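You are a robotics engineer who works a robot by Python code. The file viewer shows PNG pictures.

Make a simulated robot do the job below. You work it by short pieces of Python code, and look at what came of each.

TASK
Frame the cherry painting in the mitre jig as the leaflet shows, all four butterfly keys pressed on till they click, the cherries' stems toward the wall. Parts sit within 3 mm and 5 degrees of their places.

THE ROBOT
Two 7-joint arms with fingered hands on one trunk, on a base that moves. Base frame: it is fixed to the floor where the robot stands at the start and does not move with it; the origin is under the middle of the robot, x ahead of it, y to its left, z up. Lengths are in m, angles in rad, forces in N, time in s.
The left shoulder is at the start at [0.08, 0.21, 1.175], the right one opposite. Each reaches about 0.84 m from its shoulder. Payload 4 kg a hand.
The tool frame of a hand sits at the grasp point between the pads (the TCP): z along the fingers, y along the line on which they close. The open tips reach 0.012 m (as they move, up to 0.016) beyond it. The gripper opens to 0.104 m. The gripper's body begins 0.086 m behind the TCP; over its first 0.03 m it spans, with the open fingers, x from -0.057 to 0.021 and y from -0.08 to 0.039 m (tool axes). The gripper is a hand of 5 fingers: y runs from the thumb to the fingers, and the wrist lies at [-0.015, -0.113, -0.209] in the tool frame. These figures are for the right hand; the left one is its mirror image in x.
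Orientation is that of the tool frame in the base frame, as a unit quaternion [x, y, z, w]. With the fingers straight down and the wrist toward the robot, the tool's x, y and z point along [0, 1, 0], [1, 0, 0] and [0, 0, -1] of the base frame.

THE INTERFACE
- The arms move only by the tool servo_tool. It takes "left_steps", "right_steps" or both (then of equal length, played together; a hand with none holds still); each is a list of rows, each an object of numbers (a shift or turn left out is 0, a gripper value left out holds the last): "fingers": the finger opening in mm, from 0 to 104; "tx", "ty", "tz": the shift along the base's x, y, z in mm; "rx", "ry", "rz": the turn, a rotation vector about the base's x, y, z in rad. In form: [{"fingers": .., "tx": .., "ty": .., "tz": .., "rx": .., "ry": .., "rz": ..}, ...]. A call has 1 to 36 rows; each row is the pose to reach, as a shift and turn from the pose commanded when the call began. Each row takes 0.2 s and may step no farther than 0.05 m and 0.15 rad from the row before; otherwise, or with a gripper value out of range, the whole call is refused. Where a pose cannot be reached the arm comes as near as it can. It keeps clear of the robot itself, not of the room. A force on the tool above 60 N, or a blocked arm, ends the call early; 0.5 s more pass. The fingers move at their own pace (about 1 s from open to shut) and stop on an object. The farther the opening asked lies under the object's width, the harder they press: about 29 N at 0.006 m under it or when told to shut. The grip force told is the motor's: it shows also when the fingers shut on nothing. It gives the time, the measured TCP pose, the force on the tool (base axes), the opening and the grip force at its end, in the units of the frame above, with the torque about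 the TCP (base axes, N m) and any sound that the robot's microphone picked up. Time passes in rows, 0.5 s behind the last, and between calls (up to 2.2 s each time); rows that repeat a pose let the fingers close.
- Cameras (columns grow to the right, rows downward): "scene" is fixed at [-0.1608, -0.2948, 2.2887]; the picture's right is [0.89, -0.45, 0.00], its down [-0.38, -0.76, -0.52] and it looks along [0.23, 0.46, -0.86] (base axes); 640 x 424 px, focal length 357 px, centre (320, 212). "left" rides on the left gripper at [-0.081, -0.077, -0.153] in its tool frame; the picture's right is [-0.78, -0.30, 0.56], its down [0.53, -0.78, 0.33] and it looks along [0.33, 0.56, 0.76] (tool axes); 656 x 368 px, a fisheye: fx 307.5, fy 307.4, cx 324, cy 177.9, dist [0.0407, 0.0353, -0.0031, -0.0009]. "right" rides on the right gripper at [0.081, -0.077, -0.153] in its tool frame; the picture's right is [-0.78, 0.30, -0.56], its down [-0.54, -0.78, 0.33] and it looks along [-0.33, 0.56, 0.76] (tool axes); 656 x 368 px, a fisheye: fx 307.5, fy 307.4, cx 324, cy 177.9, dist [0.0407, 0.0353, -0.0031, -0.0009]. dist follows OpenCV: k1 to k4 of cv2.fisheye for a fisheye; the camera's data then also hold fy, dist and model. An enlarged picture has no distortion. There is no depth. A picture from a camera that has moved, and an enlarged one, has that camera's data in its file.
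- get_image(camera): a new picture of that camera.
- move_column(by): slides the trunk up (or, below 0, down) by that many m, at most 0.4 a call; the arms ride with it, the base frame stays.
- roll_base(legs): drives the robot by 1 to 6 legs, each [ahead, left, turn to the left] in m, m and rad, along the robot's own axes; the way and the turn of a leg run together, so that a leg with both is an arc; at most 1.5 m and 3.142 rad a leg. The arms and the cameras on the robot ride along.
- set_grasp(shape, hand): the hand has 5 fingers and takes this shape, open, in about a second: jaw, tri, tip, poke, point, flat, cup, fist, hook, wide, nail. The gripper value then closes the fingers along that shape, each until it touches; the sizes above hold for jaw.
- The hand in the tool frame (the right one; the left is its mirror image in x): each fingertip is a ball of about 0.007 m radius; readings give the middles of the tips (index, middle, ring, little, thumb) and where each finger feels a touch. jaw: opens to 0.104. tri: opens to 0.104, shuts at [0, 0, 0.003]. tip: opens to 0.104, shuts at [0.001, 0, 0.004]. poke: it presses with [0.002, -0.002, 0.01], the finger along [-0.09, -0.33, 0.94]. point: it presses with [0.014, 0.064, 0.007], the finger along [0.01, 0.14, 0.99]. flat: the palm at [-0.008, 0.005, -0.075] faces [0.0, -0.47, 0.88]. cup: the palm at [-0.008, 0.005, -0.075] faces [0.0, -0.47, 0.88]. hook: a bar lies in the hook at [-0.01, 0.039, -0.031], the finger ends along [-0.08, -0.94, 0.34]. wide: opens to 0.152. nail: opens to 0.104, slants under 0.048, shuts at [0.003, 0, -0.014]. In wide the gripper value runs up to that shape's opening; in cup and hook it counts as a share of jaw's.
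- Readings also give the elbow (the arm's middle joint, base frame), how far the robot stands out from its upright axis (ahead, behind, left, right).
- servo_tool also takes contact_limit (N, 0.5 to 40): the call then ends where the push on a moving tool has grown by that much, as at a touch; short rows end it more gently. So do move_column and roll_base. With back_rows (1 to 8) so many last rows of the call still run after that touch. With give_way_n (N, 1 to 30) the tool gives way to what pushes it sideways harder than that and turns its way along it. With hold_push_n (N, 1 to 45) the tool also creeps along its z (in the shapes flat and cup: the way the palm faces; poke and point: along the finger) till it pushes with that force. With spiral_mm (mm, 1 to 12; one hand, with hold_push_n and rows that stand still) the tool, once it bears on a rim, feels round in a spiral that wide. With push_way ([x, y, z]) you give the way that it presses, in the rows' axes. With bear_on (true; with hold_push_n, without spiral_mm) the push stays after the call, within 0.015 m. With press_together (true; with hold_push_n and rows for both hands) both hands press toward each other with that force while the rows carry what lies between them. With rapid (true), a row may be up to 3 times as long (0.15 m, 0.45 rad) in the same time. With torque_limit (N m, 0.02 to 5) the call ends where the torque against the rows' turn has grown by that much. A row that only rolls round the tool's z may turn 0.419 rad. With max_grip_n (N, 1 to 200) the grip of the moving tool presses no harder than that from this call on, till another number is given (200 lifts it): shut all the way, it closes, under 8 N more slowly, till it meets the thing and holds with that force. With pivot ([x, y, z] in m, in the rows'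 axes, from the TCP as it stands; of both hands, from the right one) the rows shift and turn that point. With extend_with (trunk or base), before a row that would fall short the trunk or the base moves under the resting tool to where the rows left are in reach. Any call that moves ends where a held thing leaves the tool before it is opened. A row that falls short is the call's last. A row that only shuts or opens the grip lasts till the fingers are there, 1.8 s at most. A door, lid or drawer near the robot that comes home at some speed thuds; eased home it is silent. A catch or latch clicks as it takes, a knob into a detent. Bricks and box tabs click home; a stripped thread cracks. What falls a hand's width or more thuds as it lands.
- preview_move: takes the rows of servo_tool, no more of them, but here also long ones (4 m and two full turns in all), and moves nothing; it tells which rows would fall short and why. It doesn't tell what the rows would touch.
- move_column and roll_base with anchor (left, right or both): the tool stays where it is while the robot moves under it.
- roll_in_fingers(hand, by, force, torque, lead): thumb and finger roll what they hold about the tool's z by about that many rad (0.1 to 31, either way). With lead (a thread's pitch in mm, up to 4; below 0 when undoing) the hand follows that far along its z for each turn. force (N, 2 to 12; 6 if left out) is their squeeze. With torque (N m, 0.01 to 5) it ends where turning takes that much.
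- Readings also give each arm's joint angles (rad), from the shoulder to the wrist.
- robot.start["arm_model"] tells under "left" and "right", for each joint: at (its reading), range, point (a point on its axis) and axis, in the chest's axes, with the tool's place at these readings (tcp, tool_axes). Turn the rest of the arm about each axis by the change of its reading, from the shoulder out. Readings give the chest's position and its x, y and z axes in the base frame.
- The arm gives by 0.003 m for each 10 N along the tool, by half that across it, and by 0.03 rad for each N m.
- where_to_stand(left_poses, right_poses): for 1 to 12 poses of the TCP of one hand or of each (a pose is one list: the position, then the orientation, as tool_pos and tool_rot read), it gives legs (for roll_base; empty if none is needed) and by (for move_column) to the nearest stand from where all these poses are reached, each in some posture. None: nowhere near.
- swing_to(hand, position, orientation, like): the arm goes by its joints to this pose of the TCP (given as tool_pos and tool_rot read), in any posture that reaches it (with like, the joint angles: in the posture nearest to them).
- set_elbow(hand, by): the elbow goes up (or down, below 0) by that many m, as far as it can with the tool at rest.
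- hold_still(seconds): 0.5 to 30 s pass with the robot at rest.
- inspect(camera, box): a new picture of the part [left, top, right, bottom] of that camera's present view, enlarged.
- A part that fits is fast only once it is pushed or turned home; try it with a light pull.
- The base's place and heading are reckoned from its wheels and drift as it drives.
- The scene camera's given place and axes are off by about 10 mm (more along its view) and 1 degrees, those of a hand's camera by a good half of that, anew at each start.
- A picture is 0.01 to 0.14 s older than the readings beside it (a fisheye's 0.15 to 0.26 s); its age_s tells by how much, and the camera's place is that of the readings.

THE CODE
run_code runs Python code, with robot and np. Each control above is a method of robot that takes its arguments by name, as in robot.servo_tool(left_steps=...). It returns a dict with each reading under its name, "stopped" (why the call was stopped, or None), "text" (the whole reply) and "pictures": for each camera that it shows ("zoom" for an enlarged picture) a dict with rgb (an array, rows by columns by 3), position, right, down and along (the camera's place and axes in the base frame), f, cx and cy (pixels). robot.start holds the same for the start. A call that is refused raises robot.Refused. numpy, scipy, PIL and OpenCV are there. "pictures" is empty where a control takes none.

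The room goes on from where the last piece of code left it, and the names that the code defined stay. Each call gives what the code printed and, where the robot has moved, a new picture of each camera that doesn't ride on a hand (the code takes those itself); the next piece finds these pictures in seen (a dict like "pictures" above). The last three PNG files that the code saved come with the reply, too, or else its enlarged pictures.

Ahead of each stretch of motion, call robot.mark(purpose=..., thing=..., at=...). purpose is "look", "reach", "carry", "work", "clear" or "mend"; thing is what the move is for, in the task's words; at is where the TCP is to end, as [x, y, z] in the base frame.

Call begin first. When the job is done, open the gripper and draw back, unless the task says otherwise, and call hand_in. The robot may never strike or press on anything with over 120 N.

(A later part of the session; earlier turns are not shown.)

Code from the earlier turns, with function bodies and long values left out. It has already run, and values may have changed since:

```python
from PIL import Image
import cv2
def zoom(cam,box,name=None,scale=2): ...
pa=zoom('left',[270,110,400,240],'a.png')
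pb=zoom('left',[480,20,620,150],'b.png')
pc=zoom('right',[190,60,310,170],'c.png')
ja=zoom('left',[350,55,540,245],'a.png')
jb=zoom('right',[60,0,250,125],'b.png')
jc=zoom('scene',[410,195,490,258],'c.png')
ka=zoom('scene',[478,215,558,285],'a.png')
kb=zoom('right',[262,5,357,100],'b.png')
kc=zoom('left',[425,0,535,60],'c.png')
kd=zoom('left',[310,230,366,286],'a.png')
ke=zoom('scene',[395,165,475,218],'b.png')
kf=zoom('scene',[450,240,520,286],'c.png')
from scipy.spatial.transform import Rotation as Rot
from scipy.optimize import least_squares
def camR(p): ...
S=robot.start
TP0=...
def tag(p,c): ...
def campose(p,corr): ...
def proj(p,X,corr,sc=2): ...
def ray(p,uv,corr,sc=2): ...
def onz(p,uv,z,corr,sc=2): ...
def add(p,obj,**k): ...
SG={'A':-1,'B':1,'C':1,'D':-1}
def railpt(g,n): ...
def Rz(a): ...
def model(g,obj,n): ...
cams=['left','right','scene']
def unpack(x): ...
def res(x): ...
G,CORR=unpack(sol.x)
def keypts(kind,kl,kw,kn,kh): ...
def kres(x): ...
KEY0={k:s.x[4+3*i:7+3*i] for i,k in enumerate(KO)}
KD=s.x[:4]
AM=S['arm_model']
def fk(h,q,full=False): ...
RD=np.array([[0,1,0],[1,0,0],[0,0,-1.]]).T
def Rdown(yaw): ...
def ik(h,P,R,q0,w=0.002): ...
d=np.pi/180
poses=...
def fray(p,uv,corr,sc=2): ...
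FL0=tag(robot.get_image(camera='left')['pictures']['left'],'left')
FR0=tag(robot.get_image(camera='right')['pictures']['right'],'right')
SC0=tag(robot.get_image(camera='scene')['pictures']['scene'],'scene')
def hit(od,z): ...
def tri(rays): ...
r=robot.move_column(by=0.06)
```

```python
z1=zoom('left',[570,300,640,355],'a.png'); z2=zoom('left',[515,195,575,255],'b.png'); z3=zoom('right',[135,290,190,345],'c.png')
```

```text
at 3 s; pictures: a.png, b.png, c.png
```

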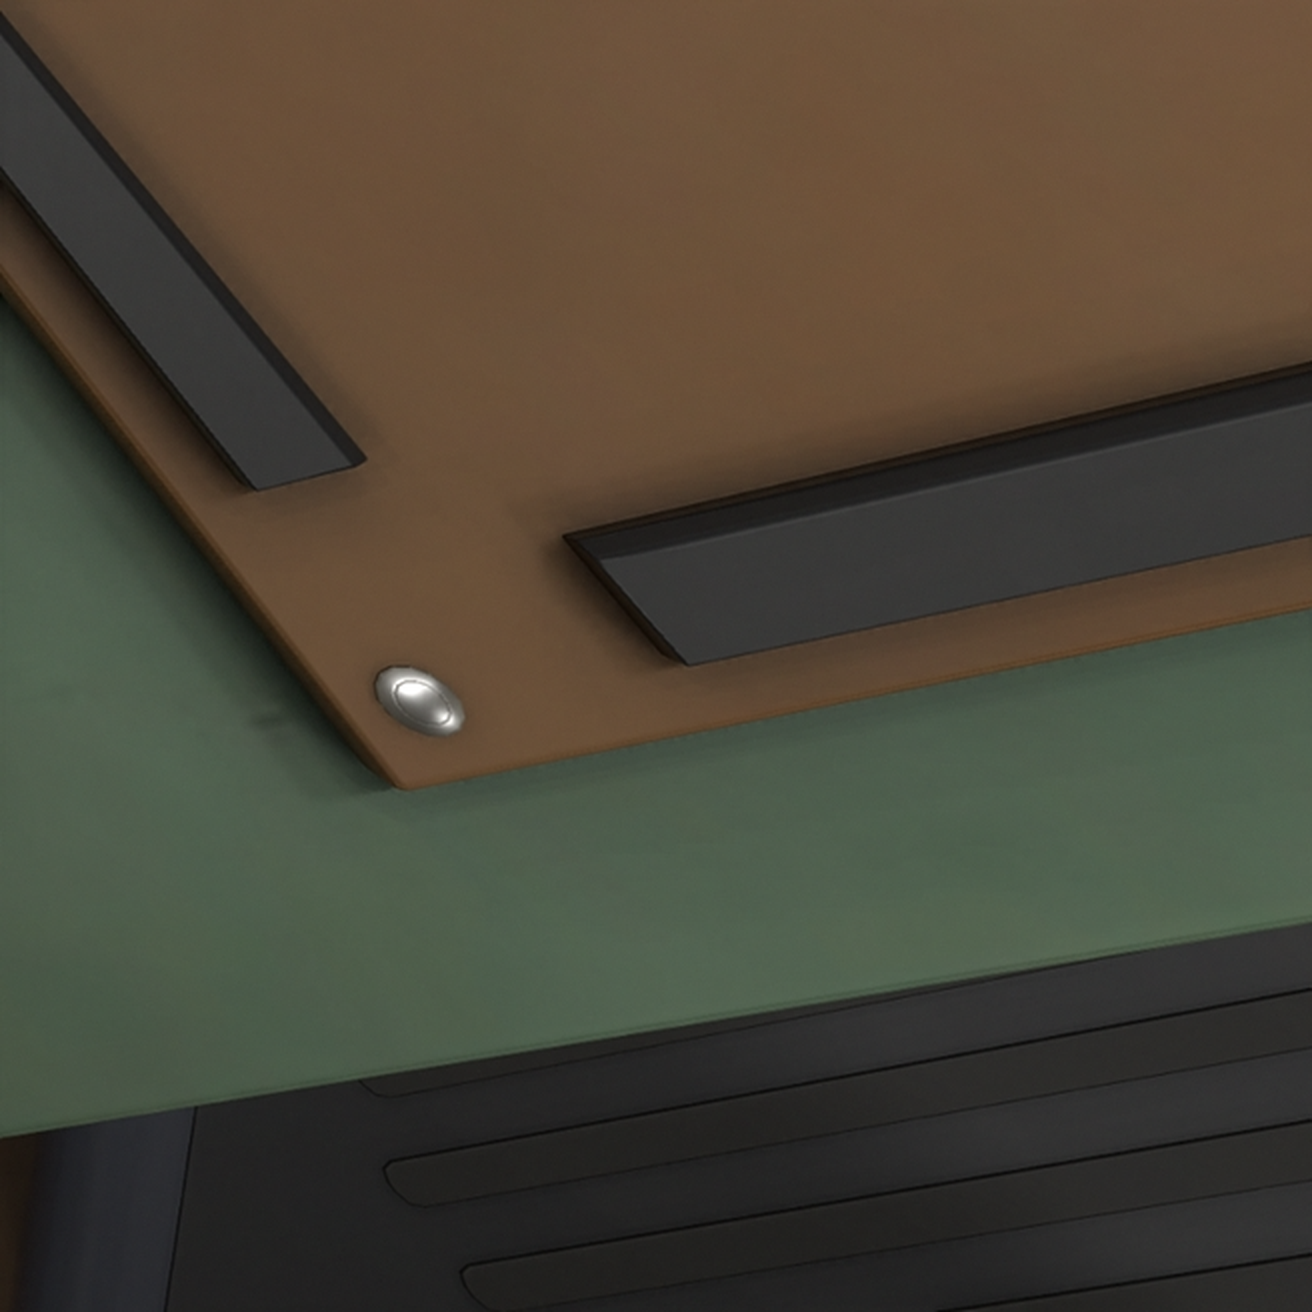

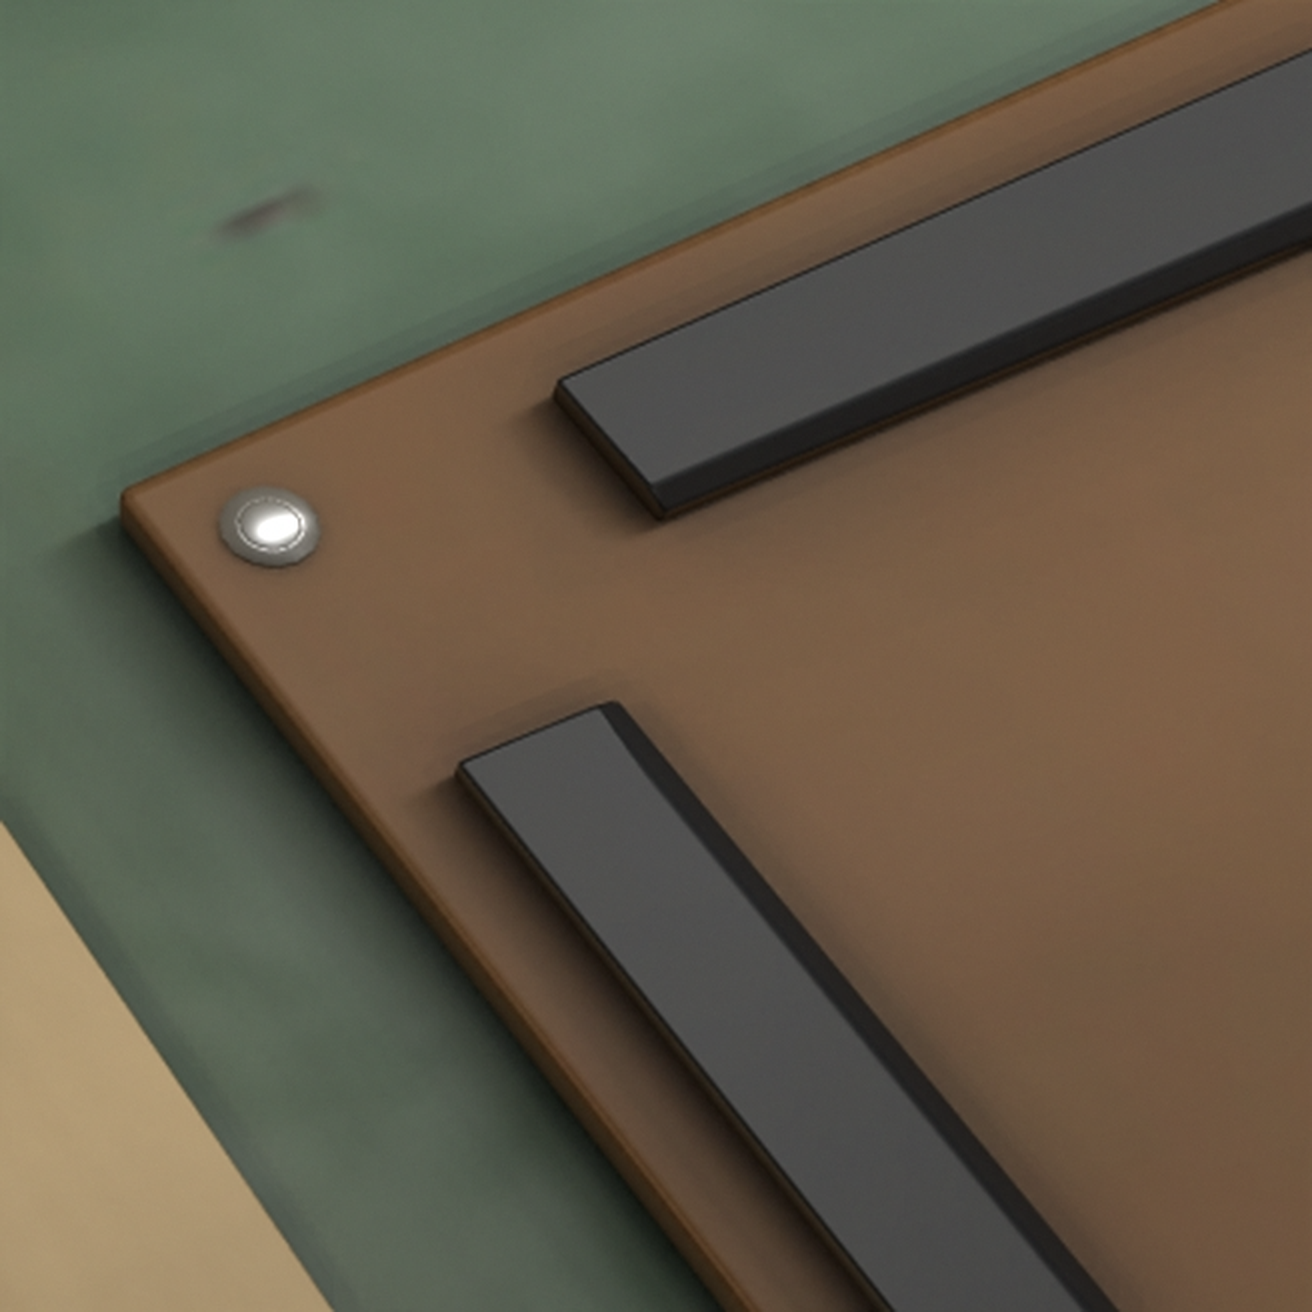

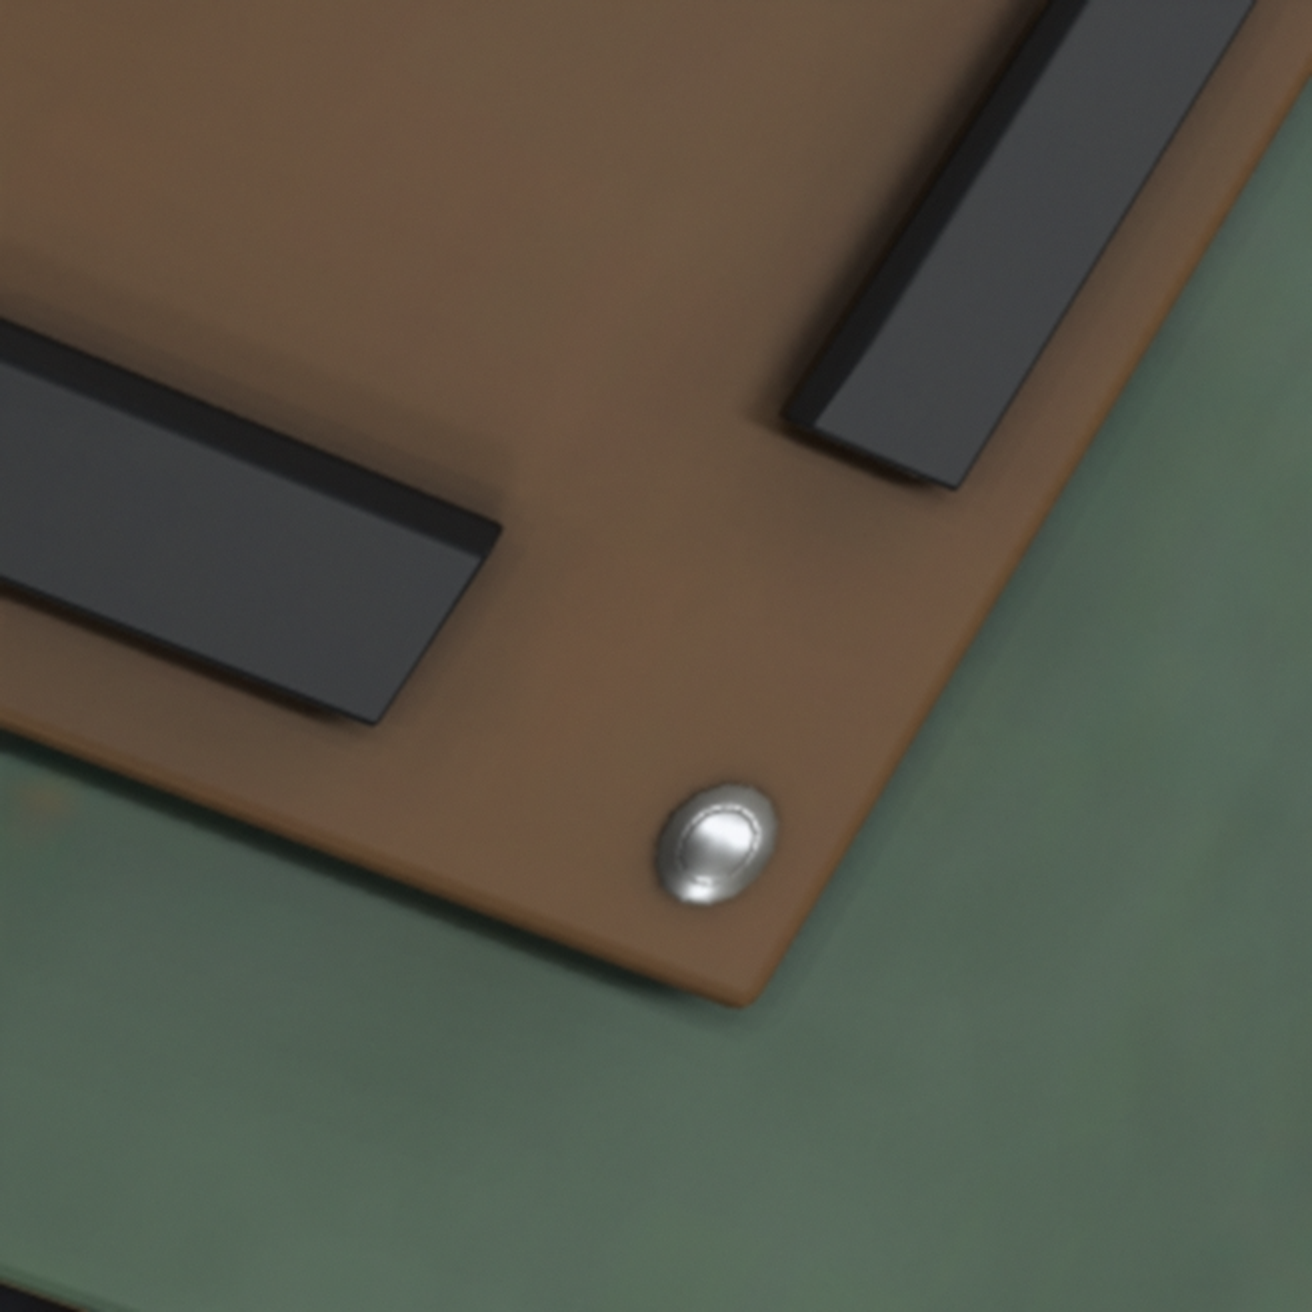

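```python
src=r'''
import numpy as np, cv2
from scipy.spatial.transform import Rotation as Rot
from scipy.ndimage import map_coordinates, gaussian_filter
from scipy.spatial import cKDTree
def rv(v): return cv2.Rodrigues(np.asarray(v,float))[0]
def T_(R,t): T=np.eye(4); T[:3,:3]=R; T[:3,3]=t; return T
def app(T,X): return X@T[:3,:3].T+T[:3,3]
inv=np.linalg.inv
def prism(poly,z0,z1): return np.array([[*p,z0] for p in poly]+[[*p,z1] for p in poly])
def verts(kind,s):
    if kind=='rail':
        L,w,W,H,h1,sm,sw,sW,sd=s; r=np.sqrt(.5)
        mit=lambda a,b:(L/2-a*r-b*r,a*r-b*r)
        half=[(L/2,0),mit(sm-sw,0),mit(sm-sW,sd),mit(sm+sW,sd),mit(sm+sw,0),(L/2-w,w)]
        top=half+[(-a,b) for a,b in half[::-1]]
        return np.r_[prism(top,h1,H),prism([(L/2,0),(L/2-W,W),(W-L/2,W),(-L/2,0)],0,h1)]
    if kind=='key':
        l,w,n,h=s; return prism([(l/2,-w/2),(l/2,w/2),(0,n/2),(-l/2,w/2),(-l/2,-w/2),(0,-n/2)],0,h)
    if kind=='pic':
        a,b,h=s; return prism([(a,-b),(a,b),(-a,b),(-a,-b)],0,h)
    if kind=='jig':
        fi,fo,fl,hf,c,c2=s; pr=[(fo,0),(fo,hf),(fi+c,hf),(fi,hf-c2),(fi,0)]
        v=np.array([[a,e*fl,z] for e in(-1,1) for a,z in pr])
        return np.concatenate([v@Rz(k*np.pi/2).T for k in range(4)])
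def ptopo(n,o):
    E=[(o+i,o+(i+1)%n) for i in range(n)]+[(o+n+i,o+n+(i+1)%n) for i in range(n)]+[(o+i,o+n+i) for i in range(n)]
    F=[]
    for i in range(n):
        j=(i+1)%n; F+=[(o+i,o+j,o+n+j),(o+i,o+n+j,o+n+i)]
    return E,F
def caps(tr,n,o): return [tuple(o+k+i for i in t) for t in tr for k in(0,n)]
TOPO={}
E,F=ptopo(12,0); E2,F2=ptopo(4,24)
E=[e for e in E if e not in[(0,1),(4,5),(6,7),(10,11),(11,0),(1,2),(2,3),(3,4),(7,8),(8,9),(9,10)]]
E2=[e for e in E2 if e not in[(28,29),(30,31),(31,28)]]+[(5,29),(6,30)]
TOPO['rail']=(E+E2,F+F2+caps([(0,1,2),(0,2,9),(0,9,11),(9,10,11),(2,3,8),(2,8,9),(3,4,5),(3,5,6),(3,6,8),(6,7,8)],12,0)+caps([(0,1,2),(0,2,3)],4,24))
E,F=ptopo(6,0); TOPO['key']=(E,F+caps([(0,1,2),(0,2,5),(2,3,4),(2,4,5)],6,0))
E,F=ptopo(4,0); TOPO['pic']=(E,F+caps([(0,1,2),(0,2,3)],4,0))
E=[];F=[]
for k in range(4):
    e,f=ptopo(5,10*k); E+=e; F+=f+caps([(0,1,2),(0,2,3),(0,3,4)],5,10*k)
TOPO['jig']=(E,F)
def setpar(n,v,sig): PAR[n]=np.array(v,float); PRI[n]=(np.array(v,float),np.array(sig,float)*np.ones(len(v)))
def newobj(n,kind,base,pose,sig):
    OBJ[n]=dict(kind=kind,base=base); setpar(n,pose,sig)
def p2T(p): return T_(rv([p[3],p[4],0])@Rz(p[5]),p[:3])
def T2p(T):
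    z=T[:3,2]; ax=np.cross([0,0,1],z); s=np.linalg.norm(ax); v=ax*(np.arctan2(s,z[2])/s if s>1e-9 else 1)
    R=rv(v).T@T[:3,:3]; return np.r_[T[:3,3],v[0],v[1],np.arctan2(R[1,0],R[0,0])]
def Tdrift(P):
    dx,dy,da=P['drift']; c=np.array([.27,.16,0]); return T_(Rz(da),c-Rz(da)@c+[dx,dy,0])
TD=T_(RD,[0,0,0])
def Ttool(st,h,P=None):
    P=P or PAR; T=ST[st][h].copy(); n=P[f'v{st}{h}']
    T[:3,:3]=rv(n[3:])@T[:3,:3]; T[:3,3]+=n[:3]
    return Tdrift(P)@T if st==0 else T
def Tcam(st,c,P=None):
    P=P or PAR; he=P['he_'+c]; C=T_(rv(he[3:]),he[:3])
    if c=='scene': return Tdrift(P)@TSC@C
    return Ttool(st,c,P)@MOUNT[c]@C
def Ttable(P): return T_(rv([P['tilt'][0],P['tilt'][1],0]),[.72,.17,P['zt'][0]])@T_(np.eye(3),[-.72,-.17,0])
def Tobj(n,st,P=None):
    P=P or PAR; b=OBJ[n]['base']; T=p2T(P[n])
    if b=='table': return Ttable(P)@T
    if b=='jig': return Tobj('J',st,P)@T
    return Ttool(st,b,P)@TD@T
def deps(im,n):
    st,c=im['st'],im['cam']; b=OBJ[n]['base']; D=['he_'+c,n,'sh_'+OBJ[n]['kind']]
    if c!='scene': D.append(f'v{st}{c}')
    if st==0 or c=='scene': D.append('drift')
    if b in('table','jig'): D+=['zt','tilt']
    if b=='jig': D.append('J')
    if b in('left','right'): D.append(f'v{st}{b}')
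    return list(dict.fromkeys(D))
def pj(im,Q): return np.c_[Q[:,0]/Q[:,2]*im['f']+im['cx'],Q[:,1]/Q[:,2]*im['f']+im['cy']]
def camverts(im,n,P=None):
    P=P or PAR; k=OBJ[n]['kind']; return app(inv(Tcam(im['st'],im['cam'],P))@Tobj(n,im['st'],P),verts(k,P['sh_'+k]))
def samples(im,step=5):
    H,W=im['rgb'].shape[:2]; V={n:camverts(im,n) for n in im['objs']}
    V={n:v for n,v in V.items() if v[:,2].min()>0.01}
    TR=np.concatenate([V[n][np.array(TOPO[OBJ[n]['kind']][1])] for n in V])
    a=TR[:,0]; e1=TR[:,1]-a; e2=TR[:,2]-a; qv=np.cross(-a,e1); tn=(e2*qv).sum(1); c21=np.cross(e2,e1); c2a=np.cross(e2,-a)
    out={}
    for n,v in V.items():
        uv=pj(im,v); I=[];t=[]
        for k,(i,j) in enumerate(TOPO[OBJ[n]['kind']][0]):
            ln=np.linalg.norm(uv[i]-uv[j]); 
            if ln<7: continue
            m=int(min(max(ln/step,2),150)); mg=min(3.5/ln,.3); tt=np.linspace(mg,1-mg,m); I+=[(i,j,k)]*m; t+=list(tt)
        if not I: continue
        I=np.array(I); t=np.array(t); Q=v[I[:,0]]*(1-t[:,None])+v[I[:,1]]*t[:,None]; u=pj(im,Q)
        ok=(u[:,0]>4)&(u[:,0]<W-4)&(u[:,1]>4)&(u[:,1]<H-4)
        I,t,Q,u=I[ok],t[ok],Q[ok],u[ok]
        if not len(t): continue
        det=Q@c21.T; det[np.abs(det)<1e-15]=1e-15
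        uu=(Q@c2a.T)/det; vv=(Q@qv.T)/det; tt=tn/det
        occ=((uu>0)&(vv>0)&(uu+vv<1)&(tt>0)&(tt<1-0.0002/np.linalg.norm(Q,axis=1)[:,None])).any(1)
        I,t,u=I[~occ],t[~occ],u[~occ]; tg=uv[I[:,1]]-uv[I[:,0]]; tg/=np.linalg.norm(tg,axis=1)[:,None]
        if len(t): out[n]=dict(I=I,t=t,u=u,tg=tg)
    return out
def measure(im,R,only=None):
    if 'g' not in im:
        f=np.sqrt(im['rgb'].astype(float)+4)*16
        im['g']=[(gaussian_filter(f[...,c],1.0,order=(0,1)).astype(np.float32),gaussian_filter(f[...,c],1.0,order=(1,0)).astype(np.float32)) for c in range(3)]
    sm=samples(im); B=im.setdefault('B',{})
    for n in list(B):
        if n not in sm: del B[n]
    if not sm: return
    AU=np.concatenate([s['u'] for s in sm.values()]); AT=np.concatenate([s['tg'] for s in sm.values()]); tree=cKDTree(AU)
    for n,s in sm.items():
        if n in im.get('skip',()) or (only and n not in only): continue
        u,tg=s['u'],s['tg']; nr=np.c_[-tg[:,1],tg[:,0]]; o=np.arange(-R-1,R+1.01,.5)
        X=u[:,None,:]+o[None,:,None]*nr[:,None,:]; gn=0;gt=0
        for gx,gy in im['g']:
            a=b=0
            for k in(-1.5,0,1.5):
                Y=X+k*tg[:,None,:]; co=[Y[...,1]-.5,Y[...,0]-.5]
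                a=a+map_coordinates(gx,co,order=1,mode='nearest')/3; b=b+map_coordinates(gy,co,order=1,mode='nearest')/3
            gn=gn+(a*nr[:,:1]+b*nr[:,1:])**2; gt=gt+(a*tg[:,:1]+b*tg[:,1:])**2
        gn=np.sqrt(gn); gt=np.sqrt(gt)
        pk=np.zeros_like(gn,bool); pk[:,1:-1]=(gn[:,1:-1]>=gn[:,:-2])&(gn[:,1:-1]>gn[:,2:])
        sc=np.where(pk&(gt<.3*gn)&(gn>3.0),np.sqrt(gn)*np.exp(-(o/R)**2*1.0),0); k=sc.argmax(1); ii=np.arange(len(k)); ok=sc[ii,k]>0
        k=np.clip(k,1,len(o)-2); y0,y1,y2=gn[ii,k-1],gn[ii,k],gn[ii,k+1]; off=o[k]+.25*(y0-y2)/np.minimum(y0-2*y1+y2,-1e-6)*ok
        w=np.minimum(y1/12,1)
        if R<5:
            for i,nb in enumerate(tree.query_ball_point(u,6)):
                nb=np.array(nb); dn=np.abs((AU[nb]-u[i])@nr[i]); par=np.abs(AT[nb]@tg[i])>.9
                if (par&(dn>.3)&(dn<3.5)).any(): w[i]*=.2
        m=im.get('mask')
        if m is not None:
            uu=np.clip(u.astype(int),0,[m.shape[1]-1,m.shape[0]-1]); ok&=~m[uu[:,1],uu[:,0]]
        if ok.sum()>5: B[n]=dict(I=s['I'][ok],t=s['t'][ok],uv=(u+off[:,None]*nr)[ok],nr=nr[ok],w=w[ok],n0=len(ok))
        elif n in B: del B[n]
def bres(im,n,b,P=None):
    v=camverts(im,n,P); Q=v[b['I'][:,0]]*(1-b['t'][:,None])+v[b['I'][:,1]]*b['t'][:,None]
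    return ((pj(im,Q)-b['uv'])*b['nr']).sum(1)
def solve(ims,free=None,c=1.0,iters=3,sig=1.2):
    blocks=[(im,n,b) for im in ims for n,b in im.get('B',{}).items()]
    names=list(dict.fromkeys(x for im,n,b in blocks for x in deps(im,n) if free is None or x in free))
    off={};N=0
    for x in names: off[x]=N; N+=len(PAR[x])
    for it in range(iters):
        Hh=np.zeros((N,N)); g=np.zeros(N)
        for x in names:
            m,s=PRI[x]; i=np.arange(off[x],off[x]+len(m)); Hh[i,i]+=1/s**2; g[i]+=(PAR[x]-m)/s**2
        for im,n,b in blocks:
            D=[x for x in deps(im,n) if x in off]
            if not D: continue
            r=bres(im,n,b); J=[];idx=[]
            for x in D:
                for k in range(len(PAR[x])):
                    PAR[x][k]+=1e-6; J.append((bres(im,n,b)-r)/1e-6); PAR[x][k]-=1e-6; idx.append(off[x]+k)
            J=np.array(J).T; w=b['w']/(1+(r/c)**2)**2/sig**2
            Hh[np.ix_(idx,idx)]+=J.T@(J*w[:,None]); g[idx]+=J.T@(w*r)
        dx=-np.linalg.solve(Hh,g)
        for x in names: PAR[x]+=dx[off[x]:off[x]+len(PAR[x])]
    C=np.sqrt(np.diag(inv(Hh)))
    return {x:C[off[x]:off[x]+len(PAR[x])] for x in names}
def fit(ims,free,Rs=(20,12,8,5,3),only=None):
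    for R in Rs:
        for im in ims: measure(im,R,only)
        sd=solve(ims,free,c=max(R/2.5,.8),iters=3)
    return sd
def report(ims):
    for im in ims:
        s=''
        for n,b in im.get('B',{}).items():
            r=bres(im,n,b); s+=f" {n}:{(np.abs(r)<1).sum()}/{b['n0']}({np.median(np.abs(r)):.2f})"
        print(im['st'],im['cam'],int(im['f']),s)
def overlay(im,name=None,sc=2,gain=1.0):
    I=cv2.resize(np.clip(im['rgb']*gain,0,255).astype(np.uint8),None,fx=sc,fy=sc,interpolation=cv2.INTER_CUBIC)
    for n,s in samples(im,4).items():
        col=(0,255,255) if OBJ[n]['base'] not in('left','right') else (255,0,255)
        for u in s['u']: cv2.circle(I,(int(u[0]*sc),int(u[1]*sc)),1,col,-1)
    if name: Image.fromarray(I).save(name)
    return I
def camT(p): return T_(camR(p),np.array(p['position']))
def newstate(vs=(.0005,.0015)):
    st=len(ST); s={}
    for h in('left','right'):
        p=robot.get_image(camera=h)['pictures'][h]; s[h]=camT(p)@inv(MOUNT[h]); s['pic_'+h]=p
        setpar(f'v{st}{h}',np.zeros(6),[vs[0]]*3+[vs[1]]*3)
    ST.append(s); return st
def fpx(st,c,X):
    Q=app(inv(Tcam(st,c)),np.atleast_2d(X))
    if c=='scene': return np.c_[Q[:,0]/Q[:,2]*357+320,Q[:,1]/Q[:,2]*357+212]
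    th=np.arctan2(np.hypot(Q[:,0],Q[:,1]),Q[:,2]); k=[0.0407,0.0353,-0.0031,-0.0009]
    td=th*(1+k[0]*th**2+k[1]*th**4+k[2]*th**6+k[3]*th**8); ph=np.arctan2(Q[:,1],Q[:,0])
    return np.c_[324+307.5*td*np.cos(ph),177.9+307.4*td*np.sin(ph)]
def wverts(n,st): k=OBJ[n]['kind']; return app(Tobj(n,st),verts(k,PAR['sh_'+k]))
def shot(st,c,X=None,box=None,pad=8,minw=50):
    W,H=(640,424) if c=='scene' else (656,368)
    if box is None:
        if isinstance(X,str): X=wverts(X,st)
        u=fpx(st,c,X); lo=u.min(0)-pad; hi=u.max(0)+pad; m=(lo+hi)/2; hw=np.maximum((hi-lo)/2,minw/2)
        box=[max(0,m[0]-hw[0]),max(0,m[1]-hw[1]),min(W,m[0]+hw[0]),min(H,m[1]+hw[1])]
        if box[2]-box[0]<15 or box[3]-box[1]<15: return None
    p=dict(robot.inspect(camera=c,box=[int(b) for b in box])['pictures']['zoom']); p.update(cam=c,st=st,objs=list(LIVE),box=box); return p
def sheet(ims,name,sc=1,cols=2,gain=1.0):
    L=[cv2.copyMakeBorder(I,0,656*sc-I.shape[0],0,656*sc-I.shape[1],cv2.BORDER_CONSTANT) for I in(overlay(im,None,sc,gain) for im in ims)]
    while len(L)%cols: L.append(L[0]*0)
    Image.fromarray(np.vstack([np.hstack(L[i:i+cols]) for i in range(0,len(L),cols)])).save(name)
'''
open('fitlib.py','w').write(src); PAR={};PRI={};OBJ={};ST=[]; exec(src)
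MOUNT={'left':inv(T_(TP0['left'][1],TP0['left'][0]))@camT(pa),'right':inv(T_(TP0['right'][1],TP0['right'][0]))@camT(pc)}; TSC=camT(jc)
print(MOUNT)
ST.append({h:T_(TP0[h][1],TP0[h][0]) for h in TP0})
for h in TP0: setpar(f'v0{h}',np.zeros(6),[.0005]*3+[.0015]*3)
for c in cams:
    setpar('he_'+c,np.zeros(6),[.0035]*3+[.006]*3 if c!='scene' else [.007,.007,.015]+[.012]*3); PAR['he_'+c]=CORR[c].copy()
setpar('drift',[0,0,0],[.006,.006,.015]); setpar('zt',[G['zt']],[.02]); setpar('tilt',[0,0],[.001,.001])
setpar('sh_rail',[G[k] for k in 'L w W H h1 sm sw sW sd'.split()],[.005]+[.001]*8); setpar('sh_key',KD,.001); setpar('sh_pic',[G['Pw'],G['Pl'],G['Ph']],.002)
setpar('sh_jig',[G['fi'],G['fo'],G['fl'],.006,.0025,.003],[.003,.003,.003,.001,.001,.001])
REST=[.03,.03,1e-5,1e-5,1e-5,.1]
for o in 'ABCD': newobj(o,'rail','table',[G[o+'x'],G[o+'y'],0,0,0,G[o+'a']+(0 if SG[o]>0 else np.pi)],REST)
newobj('J','jig','table',[G['Jx'],G['Jy'],.012,0,0,G['Ja']],[.03,.03,.002,1e-5,1e-5,.1])
newobj('P','pic','table',[G['Px'],G['Py'],0,0,0,G['Pa']],REST)
for k,v in KEY0.items(): newobj(k,'key','table',[v[0],v[1],0,0,0,v[2]],REST)
LIVE=list(OBJ); IMS=[]
for p in (pa,pb,pc,ja,jb,jc,ka,kb,kc,kd,ke,kf): p.update(st=0,objs=list(LIVE)); IMS.append(p)
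import time; t0=time.time()
sd=fit(IMS,None,Rs=(3,2.5)); report(IMS); print(time.time()-t0)
for k in('sh_rail','sh_jig','sh_key','sh_pic','J','zt'): print(k,PAR[k],sd[k])
st=newstate()
N1=[shot(st,'left','A',pad=15),shot(st,'left','B',pad=15),shot(st,'left','J'),shot(st,'right','J'),shot(st,'right','C',pad=15),shot(st,'right','P',pad=15)]
sheet(N1,'a.png',cols=3)
```

```text
{'left': array([[-0.7752,  0.535 ,  0.3359, -0.0815],
       [-0.2947, -0.7767,  0.5567, -0.0775],
       [ 0.5587,  0.3326,  0.7597, -0.1527],
       [ 0.    ,  0.    ,  0.    ,  1.    ]]), 'right': array([[-0.7765, -0.5353, -0.3324,  0.0807],
       [ 0.2963, -0.7758,  0.5571, -0.0781],
       [-0.5561,  0.3341,  0.761 , -0.1529],
       [ 0.    ,  0.    ,  0.    ,  1.    ]])}
0 left 1502  A:348/368(0.08) B:348/375(0.12) J:371/392(0.26)
0 left 753  C:294/301(0.08) D:275/282(0.11) J:147/157(0.27) P:51/55(0.06) K1:8/9(0.06) K2:32/36(0.19) K3:44/50(0.08)
0 right 1502  C:407/429(0.17) D:311/398(0.28) J:190/193(0.24) P:9/9(0.21) K1:47/57(0.32) K2:43/47(0.35) K3:61/66(0.29)
0 left 847  B:80/92(0.12) C:248/254(0.07) D:10/10(0.22) J:746/853(0.24)
0 right 679  A:94/99(0.12) B:199/208(0.19) C:113/147(0.26) D:21/22(0.41) J:629/775(0.26)
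0 scene 2403  B:113/126(0.14) C:123/128(0.14) J:629/636(0.18) K1:18/23(0.19) K4:15/20(0.14)
0 scene 2163  C:86/88(0.06) D:104/180(0.13) J:91/92(0.15) P:136/164(0.10) K1:27/32(0.09) K2:29/32(0.11) K3:24/27(0.17)
0 right 1784  C:74/77(0.33) D:31/39(0.44) P:250/255(0.14) K1:69/80(0.22) K2:71/76(0.21) K3:63/76(0.34)
0 left 1242  C:167/169(0.15) D:118/121(0.21) J:75/78(0.11) P:254/289(0.09) K1:64/68(0.17) K2:57/63(0.17) K3:76/84(0.16)
0 left 2447  A:61/63(0.10) K4:105/126(0.24)
0 scene 2856  A:112/234(0.11) B:210/233(0.09) J:268/268(0.18) K4:28/35(0.13)
0 scene 3264  C:216/295(0.08) D:156/313(0.12) J:77/77(0.08) P:33/33(0.22) K1:36/41(0.23) K2:44/48(0.09) K3:41/45(0.23)
6.756801605224609
sh_rail [0.1625 0.0296 0.0435 0.0187 0.0078 0.0251 0.0038 0.0068 0.0111] [0.0011 0.0002 0.0003 0.0001 0.0001 0.0002 0.0001 0.0001 0.0001]
sh_jig [0.082  0.0956 0.0691 0.0066 0.0021 0.0017] [0.0006 0.0006 0.0005 0.0001 0.     0.0001]
sh_key [0.0213 0.0123 0.0066 0.0154] [0.0002 0.0001 0.0001 0.0001]
sh_pic [0.0505 0.0503 0.0184] [0.0003 0.0003 0.0001]
J [ 0.7182  0.1692  0.0123  0.      0.     -0.0392] [0.0055 0.0063 0.0001 0.     0.     0.0114]
zt [0.8111] [0.0039]
at 3 s; pictures: a.png
```

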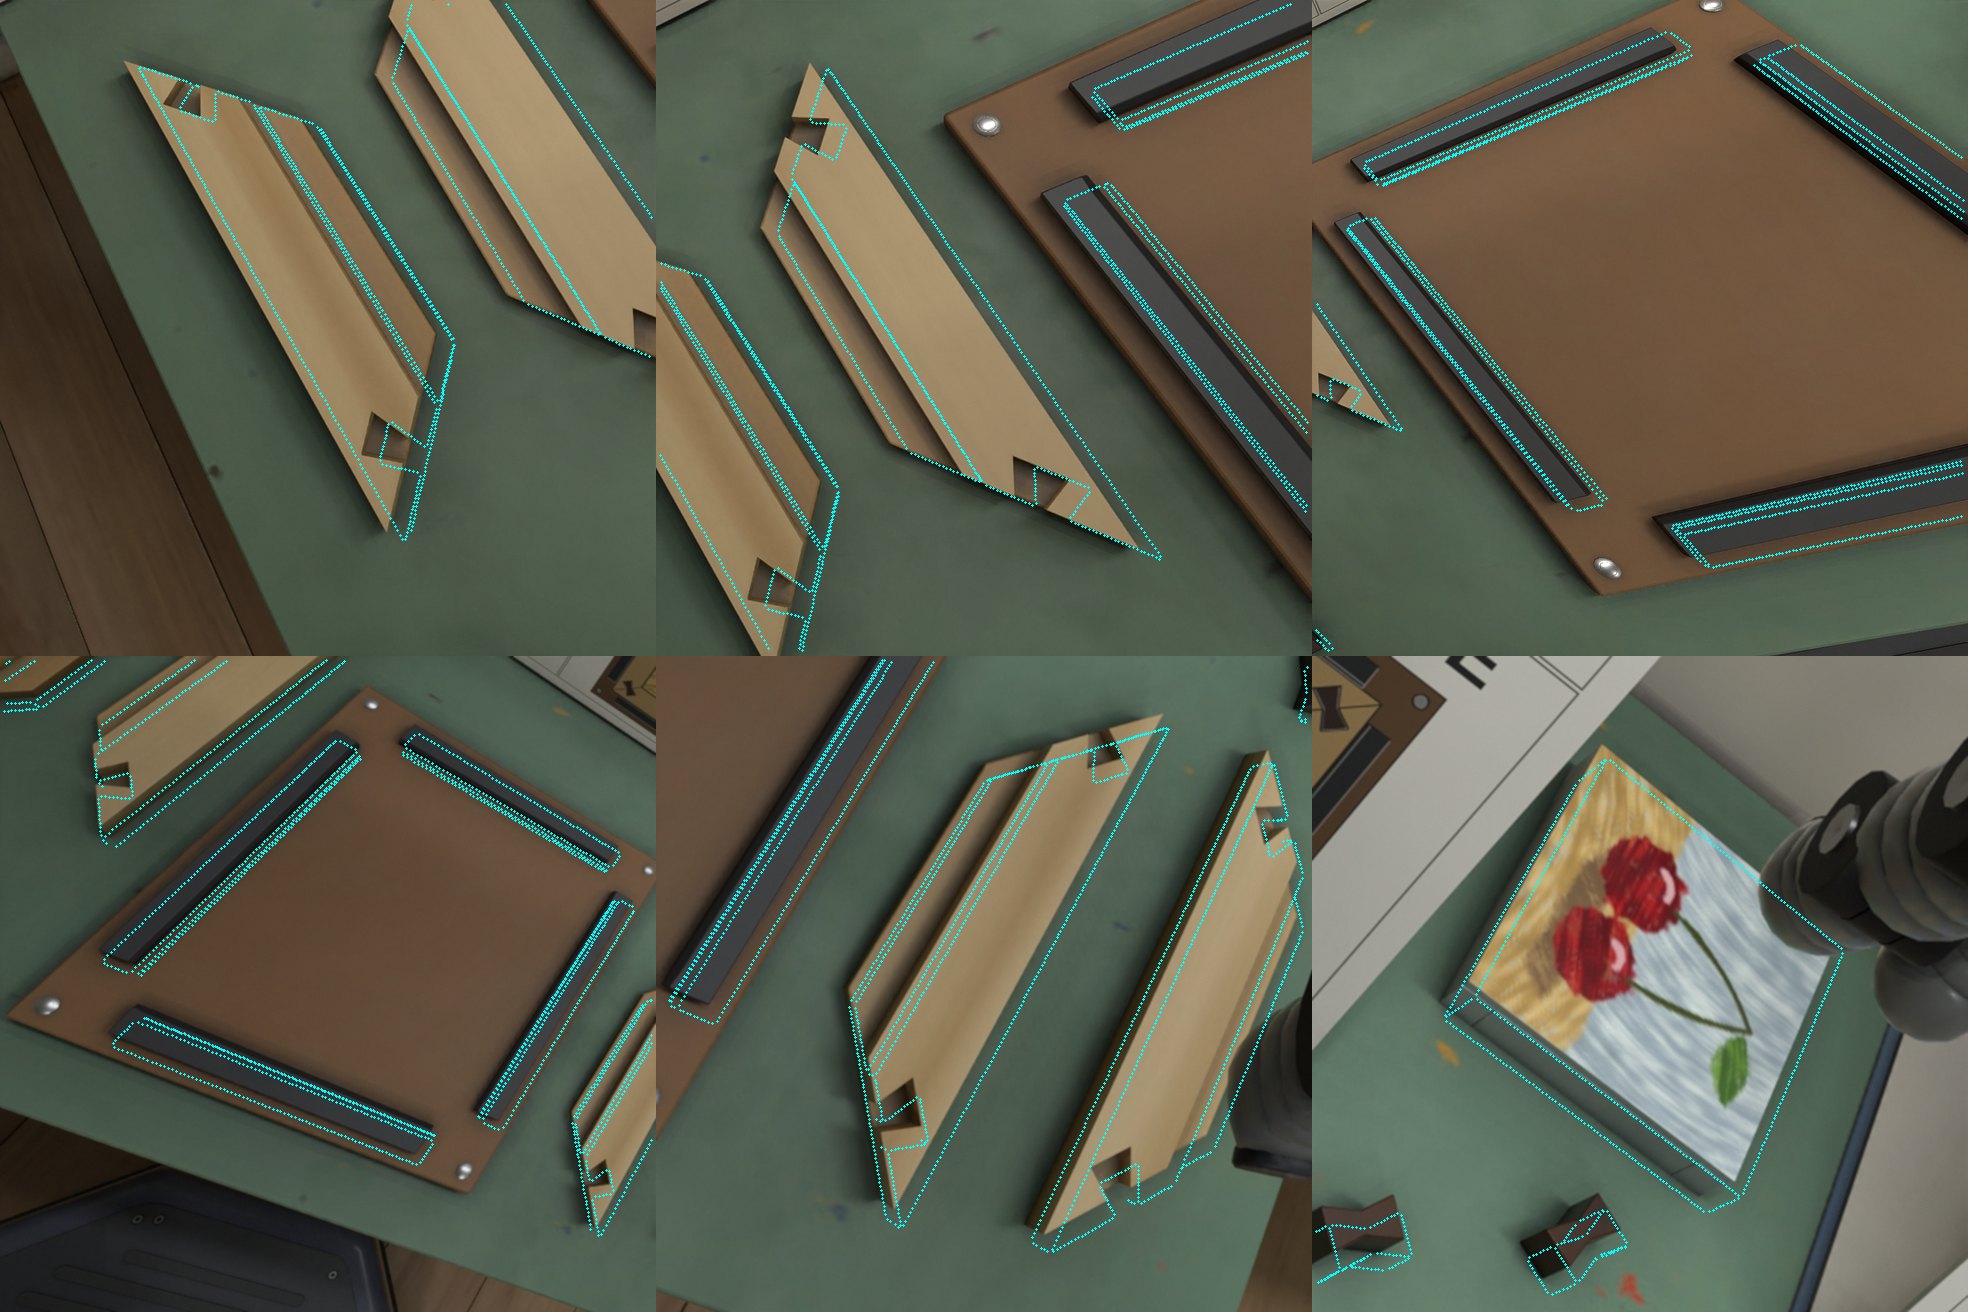

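```python
def lock(ims,extra=(),Rs=(28,20,12,8,5,3),sig=(.004,.004)):
    vs=list({f"v{im['st']}{im['cam']}" for im in ims if im['cam']!='scene'}); old={v:PRI[v] for v in vs}
    for v in vs: PRI[v]=(old[v][0],np.array([sig[0]]*3+[sig[1]]*3))
    fit(ims,set(vs)|set(extra),Rs)
    PRI.update(old)
def glob(n=2):
    for i in range(n): sd=solve(IMS,None,c=1.0,iters=2)
    return sd
def show(names,sd=None):
    for k in names: print(k,(PAR[k]*1000).round(2),'' if sd is None or k not in sd else (sd[k]*1000).round(2))
lock(N1); IMS+=N1; sd=glob()
for im in IMS: measure(im,2.5)
sd=glob(); report(N1); show([k for k in PAR],sd); sheet(N1,'a.png',cols=3)
```

```text
1 left 1189  A:416/496(0.19) B:299/305(0.15)
1 left 1164  A:252/334(0.27) B:426/430(0.08) J:406/558(0.48)
1 left 665  B:48/48(0.11) J:975/1106(0.23)
1 right 677  A:36/38(0.20) B:188/191(0.11) C:160/183(0.36) J:865/951(0.31)
1 right 1288  C:489/533(0.14) D:416/432(0.10) J:248/317(0.68) K3:14/16(0.23)
1 right 1965  P:294/373(0.10) K1:60/72(0.41) K2:61/78(0.26)
v0left [ 0.01  0.14  0.31 -0.45  0.14  0.87] [0.45 0.44 0.4  1.08 1.18 1.24]
v0right [ 0.03 -0.13 -0.3   1.24 -0.52 -0.91] [0.45 0.44 0.4  1.06 1.07 1.24]
he_left [ 1.23  2.69 -5.53 -2.89  3.54  5.07] [2.37 2.38 2.46 2.39 1.77 3.  ]
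he_right [-0.37 -3.78  5.21  3.98  1.65 -2.43] [2.38 2.34 2.37 2.36 1.8  2.97]
he_scene [ -2.92  -0.71  -4.04   1.26 -10.23  13.96] [3.57 2.91 6.96 1.09 2.12 3.22]
drift [ 3.48  3.34 -0.21] [1.61 1.48 1.33]
zt [810.39] [3.58]
tilt [-0.06 -0.1 ] [0.94 0.9 ]
sh_rail [162.88  29.69  43.62  18.72   7.81  25.16   3.83   6.81  11.1 ] [0.89 0.16 0.24 0.11 0.07 0.14 0.05 0.06 0.07]
sh_key [21.3  12.33  6.57 15.42] [0.13 0.09 0.09 0.1 ]
sh_pic [50.58 50.47 18.47] [0.28 0.28 0.11]
sh_jig [82.19 95.8  69.25  6.59  2.17  1.58] [0.45 0.52 0.38 0.08 0.03 0.07]
A [ 783.91  415.5    -0.      0.      0.   3135.37] [2.55 2.6  0.01 0.01 0.01 3.75]
B [783.13 300.92   0.    -0.     0.   -66.99] [2.44 2.45 0.01 0.01 0.01 3.74]
C [699.36  -3.28  -0.    -0.     0.   -93.92] [2.47 2.74 0.01 0.01 0.01 3.74]
D [ 705.23  -48.33   -0.     -0.      0.   3064.04] [2.53 2.87 0.01 0.01 0.01 3.74]
J [722.13 172.27  12.07  -0.     0.   -38.93] [2.37 2.42 0.11 0.01 0.01 3.74]
P [990.28 -48.96   0.    -0.    -0.   -75.51] [3.04 3.08 0.01 0.01 0.01 3.78]
K1 [ 864.9     2.94    0.      0.      0.   -882.34] [2.66 2.81 0.01 0.01 0.01 6.35]
K2 [ 897.62  -56.64    0.     -0.     -0.   -524.5 ] [2.8  3.   0.01 0.01 0.01 5.57]
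K3 [  822.8    -69.78     0.       0.      -0.   -2880.79] [2.67 2.98 0.01 0.01 0.01 6.36]
K4 [  639.42   399.98     0.      -0.       0.   -3007.08] [2.51 2.53 0.01 0.01 0.01 5.88]
v1left [-0.12 -0.17 -0.26  0.5   0.1  -1.15] [0.45 0.44 0.4  1.08 1.2  1.24]
v1right [ 0.09  0.14  0.24 -1.39  0.46  1.04] [0.45 0.44 0.4  1.06 1.08 1.25]
at 3 s; pictures: a.png
```

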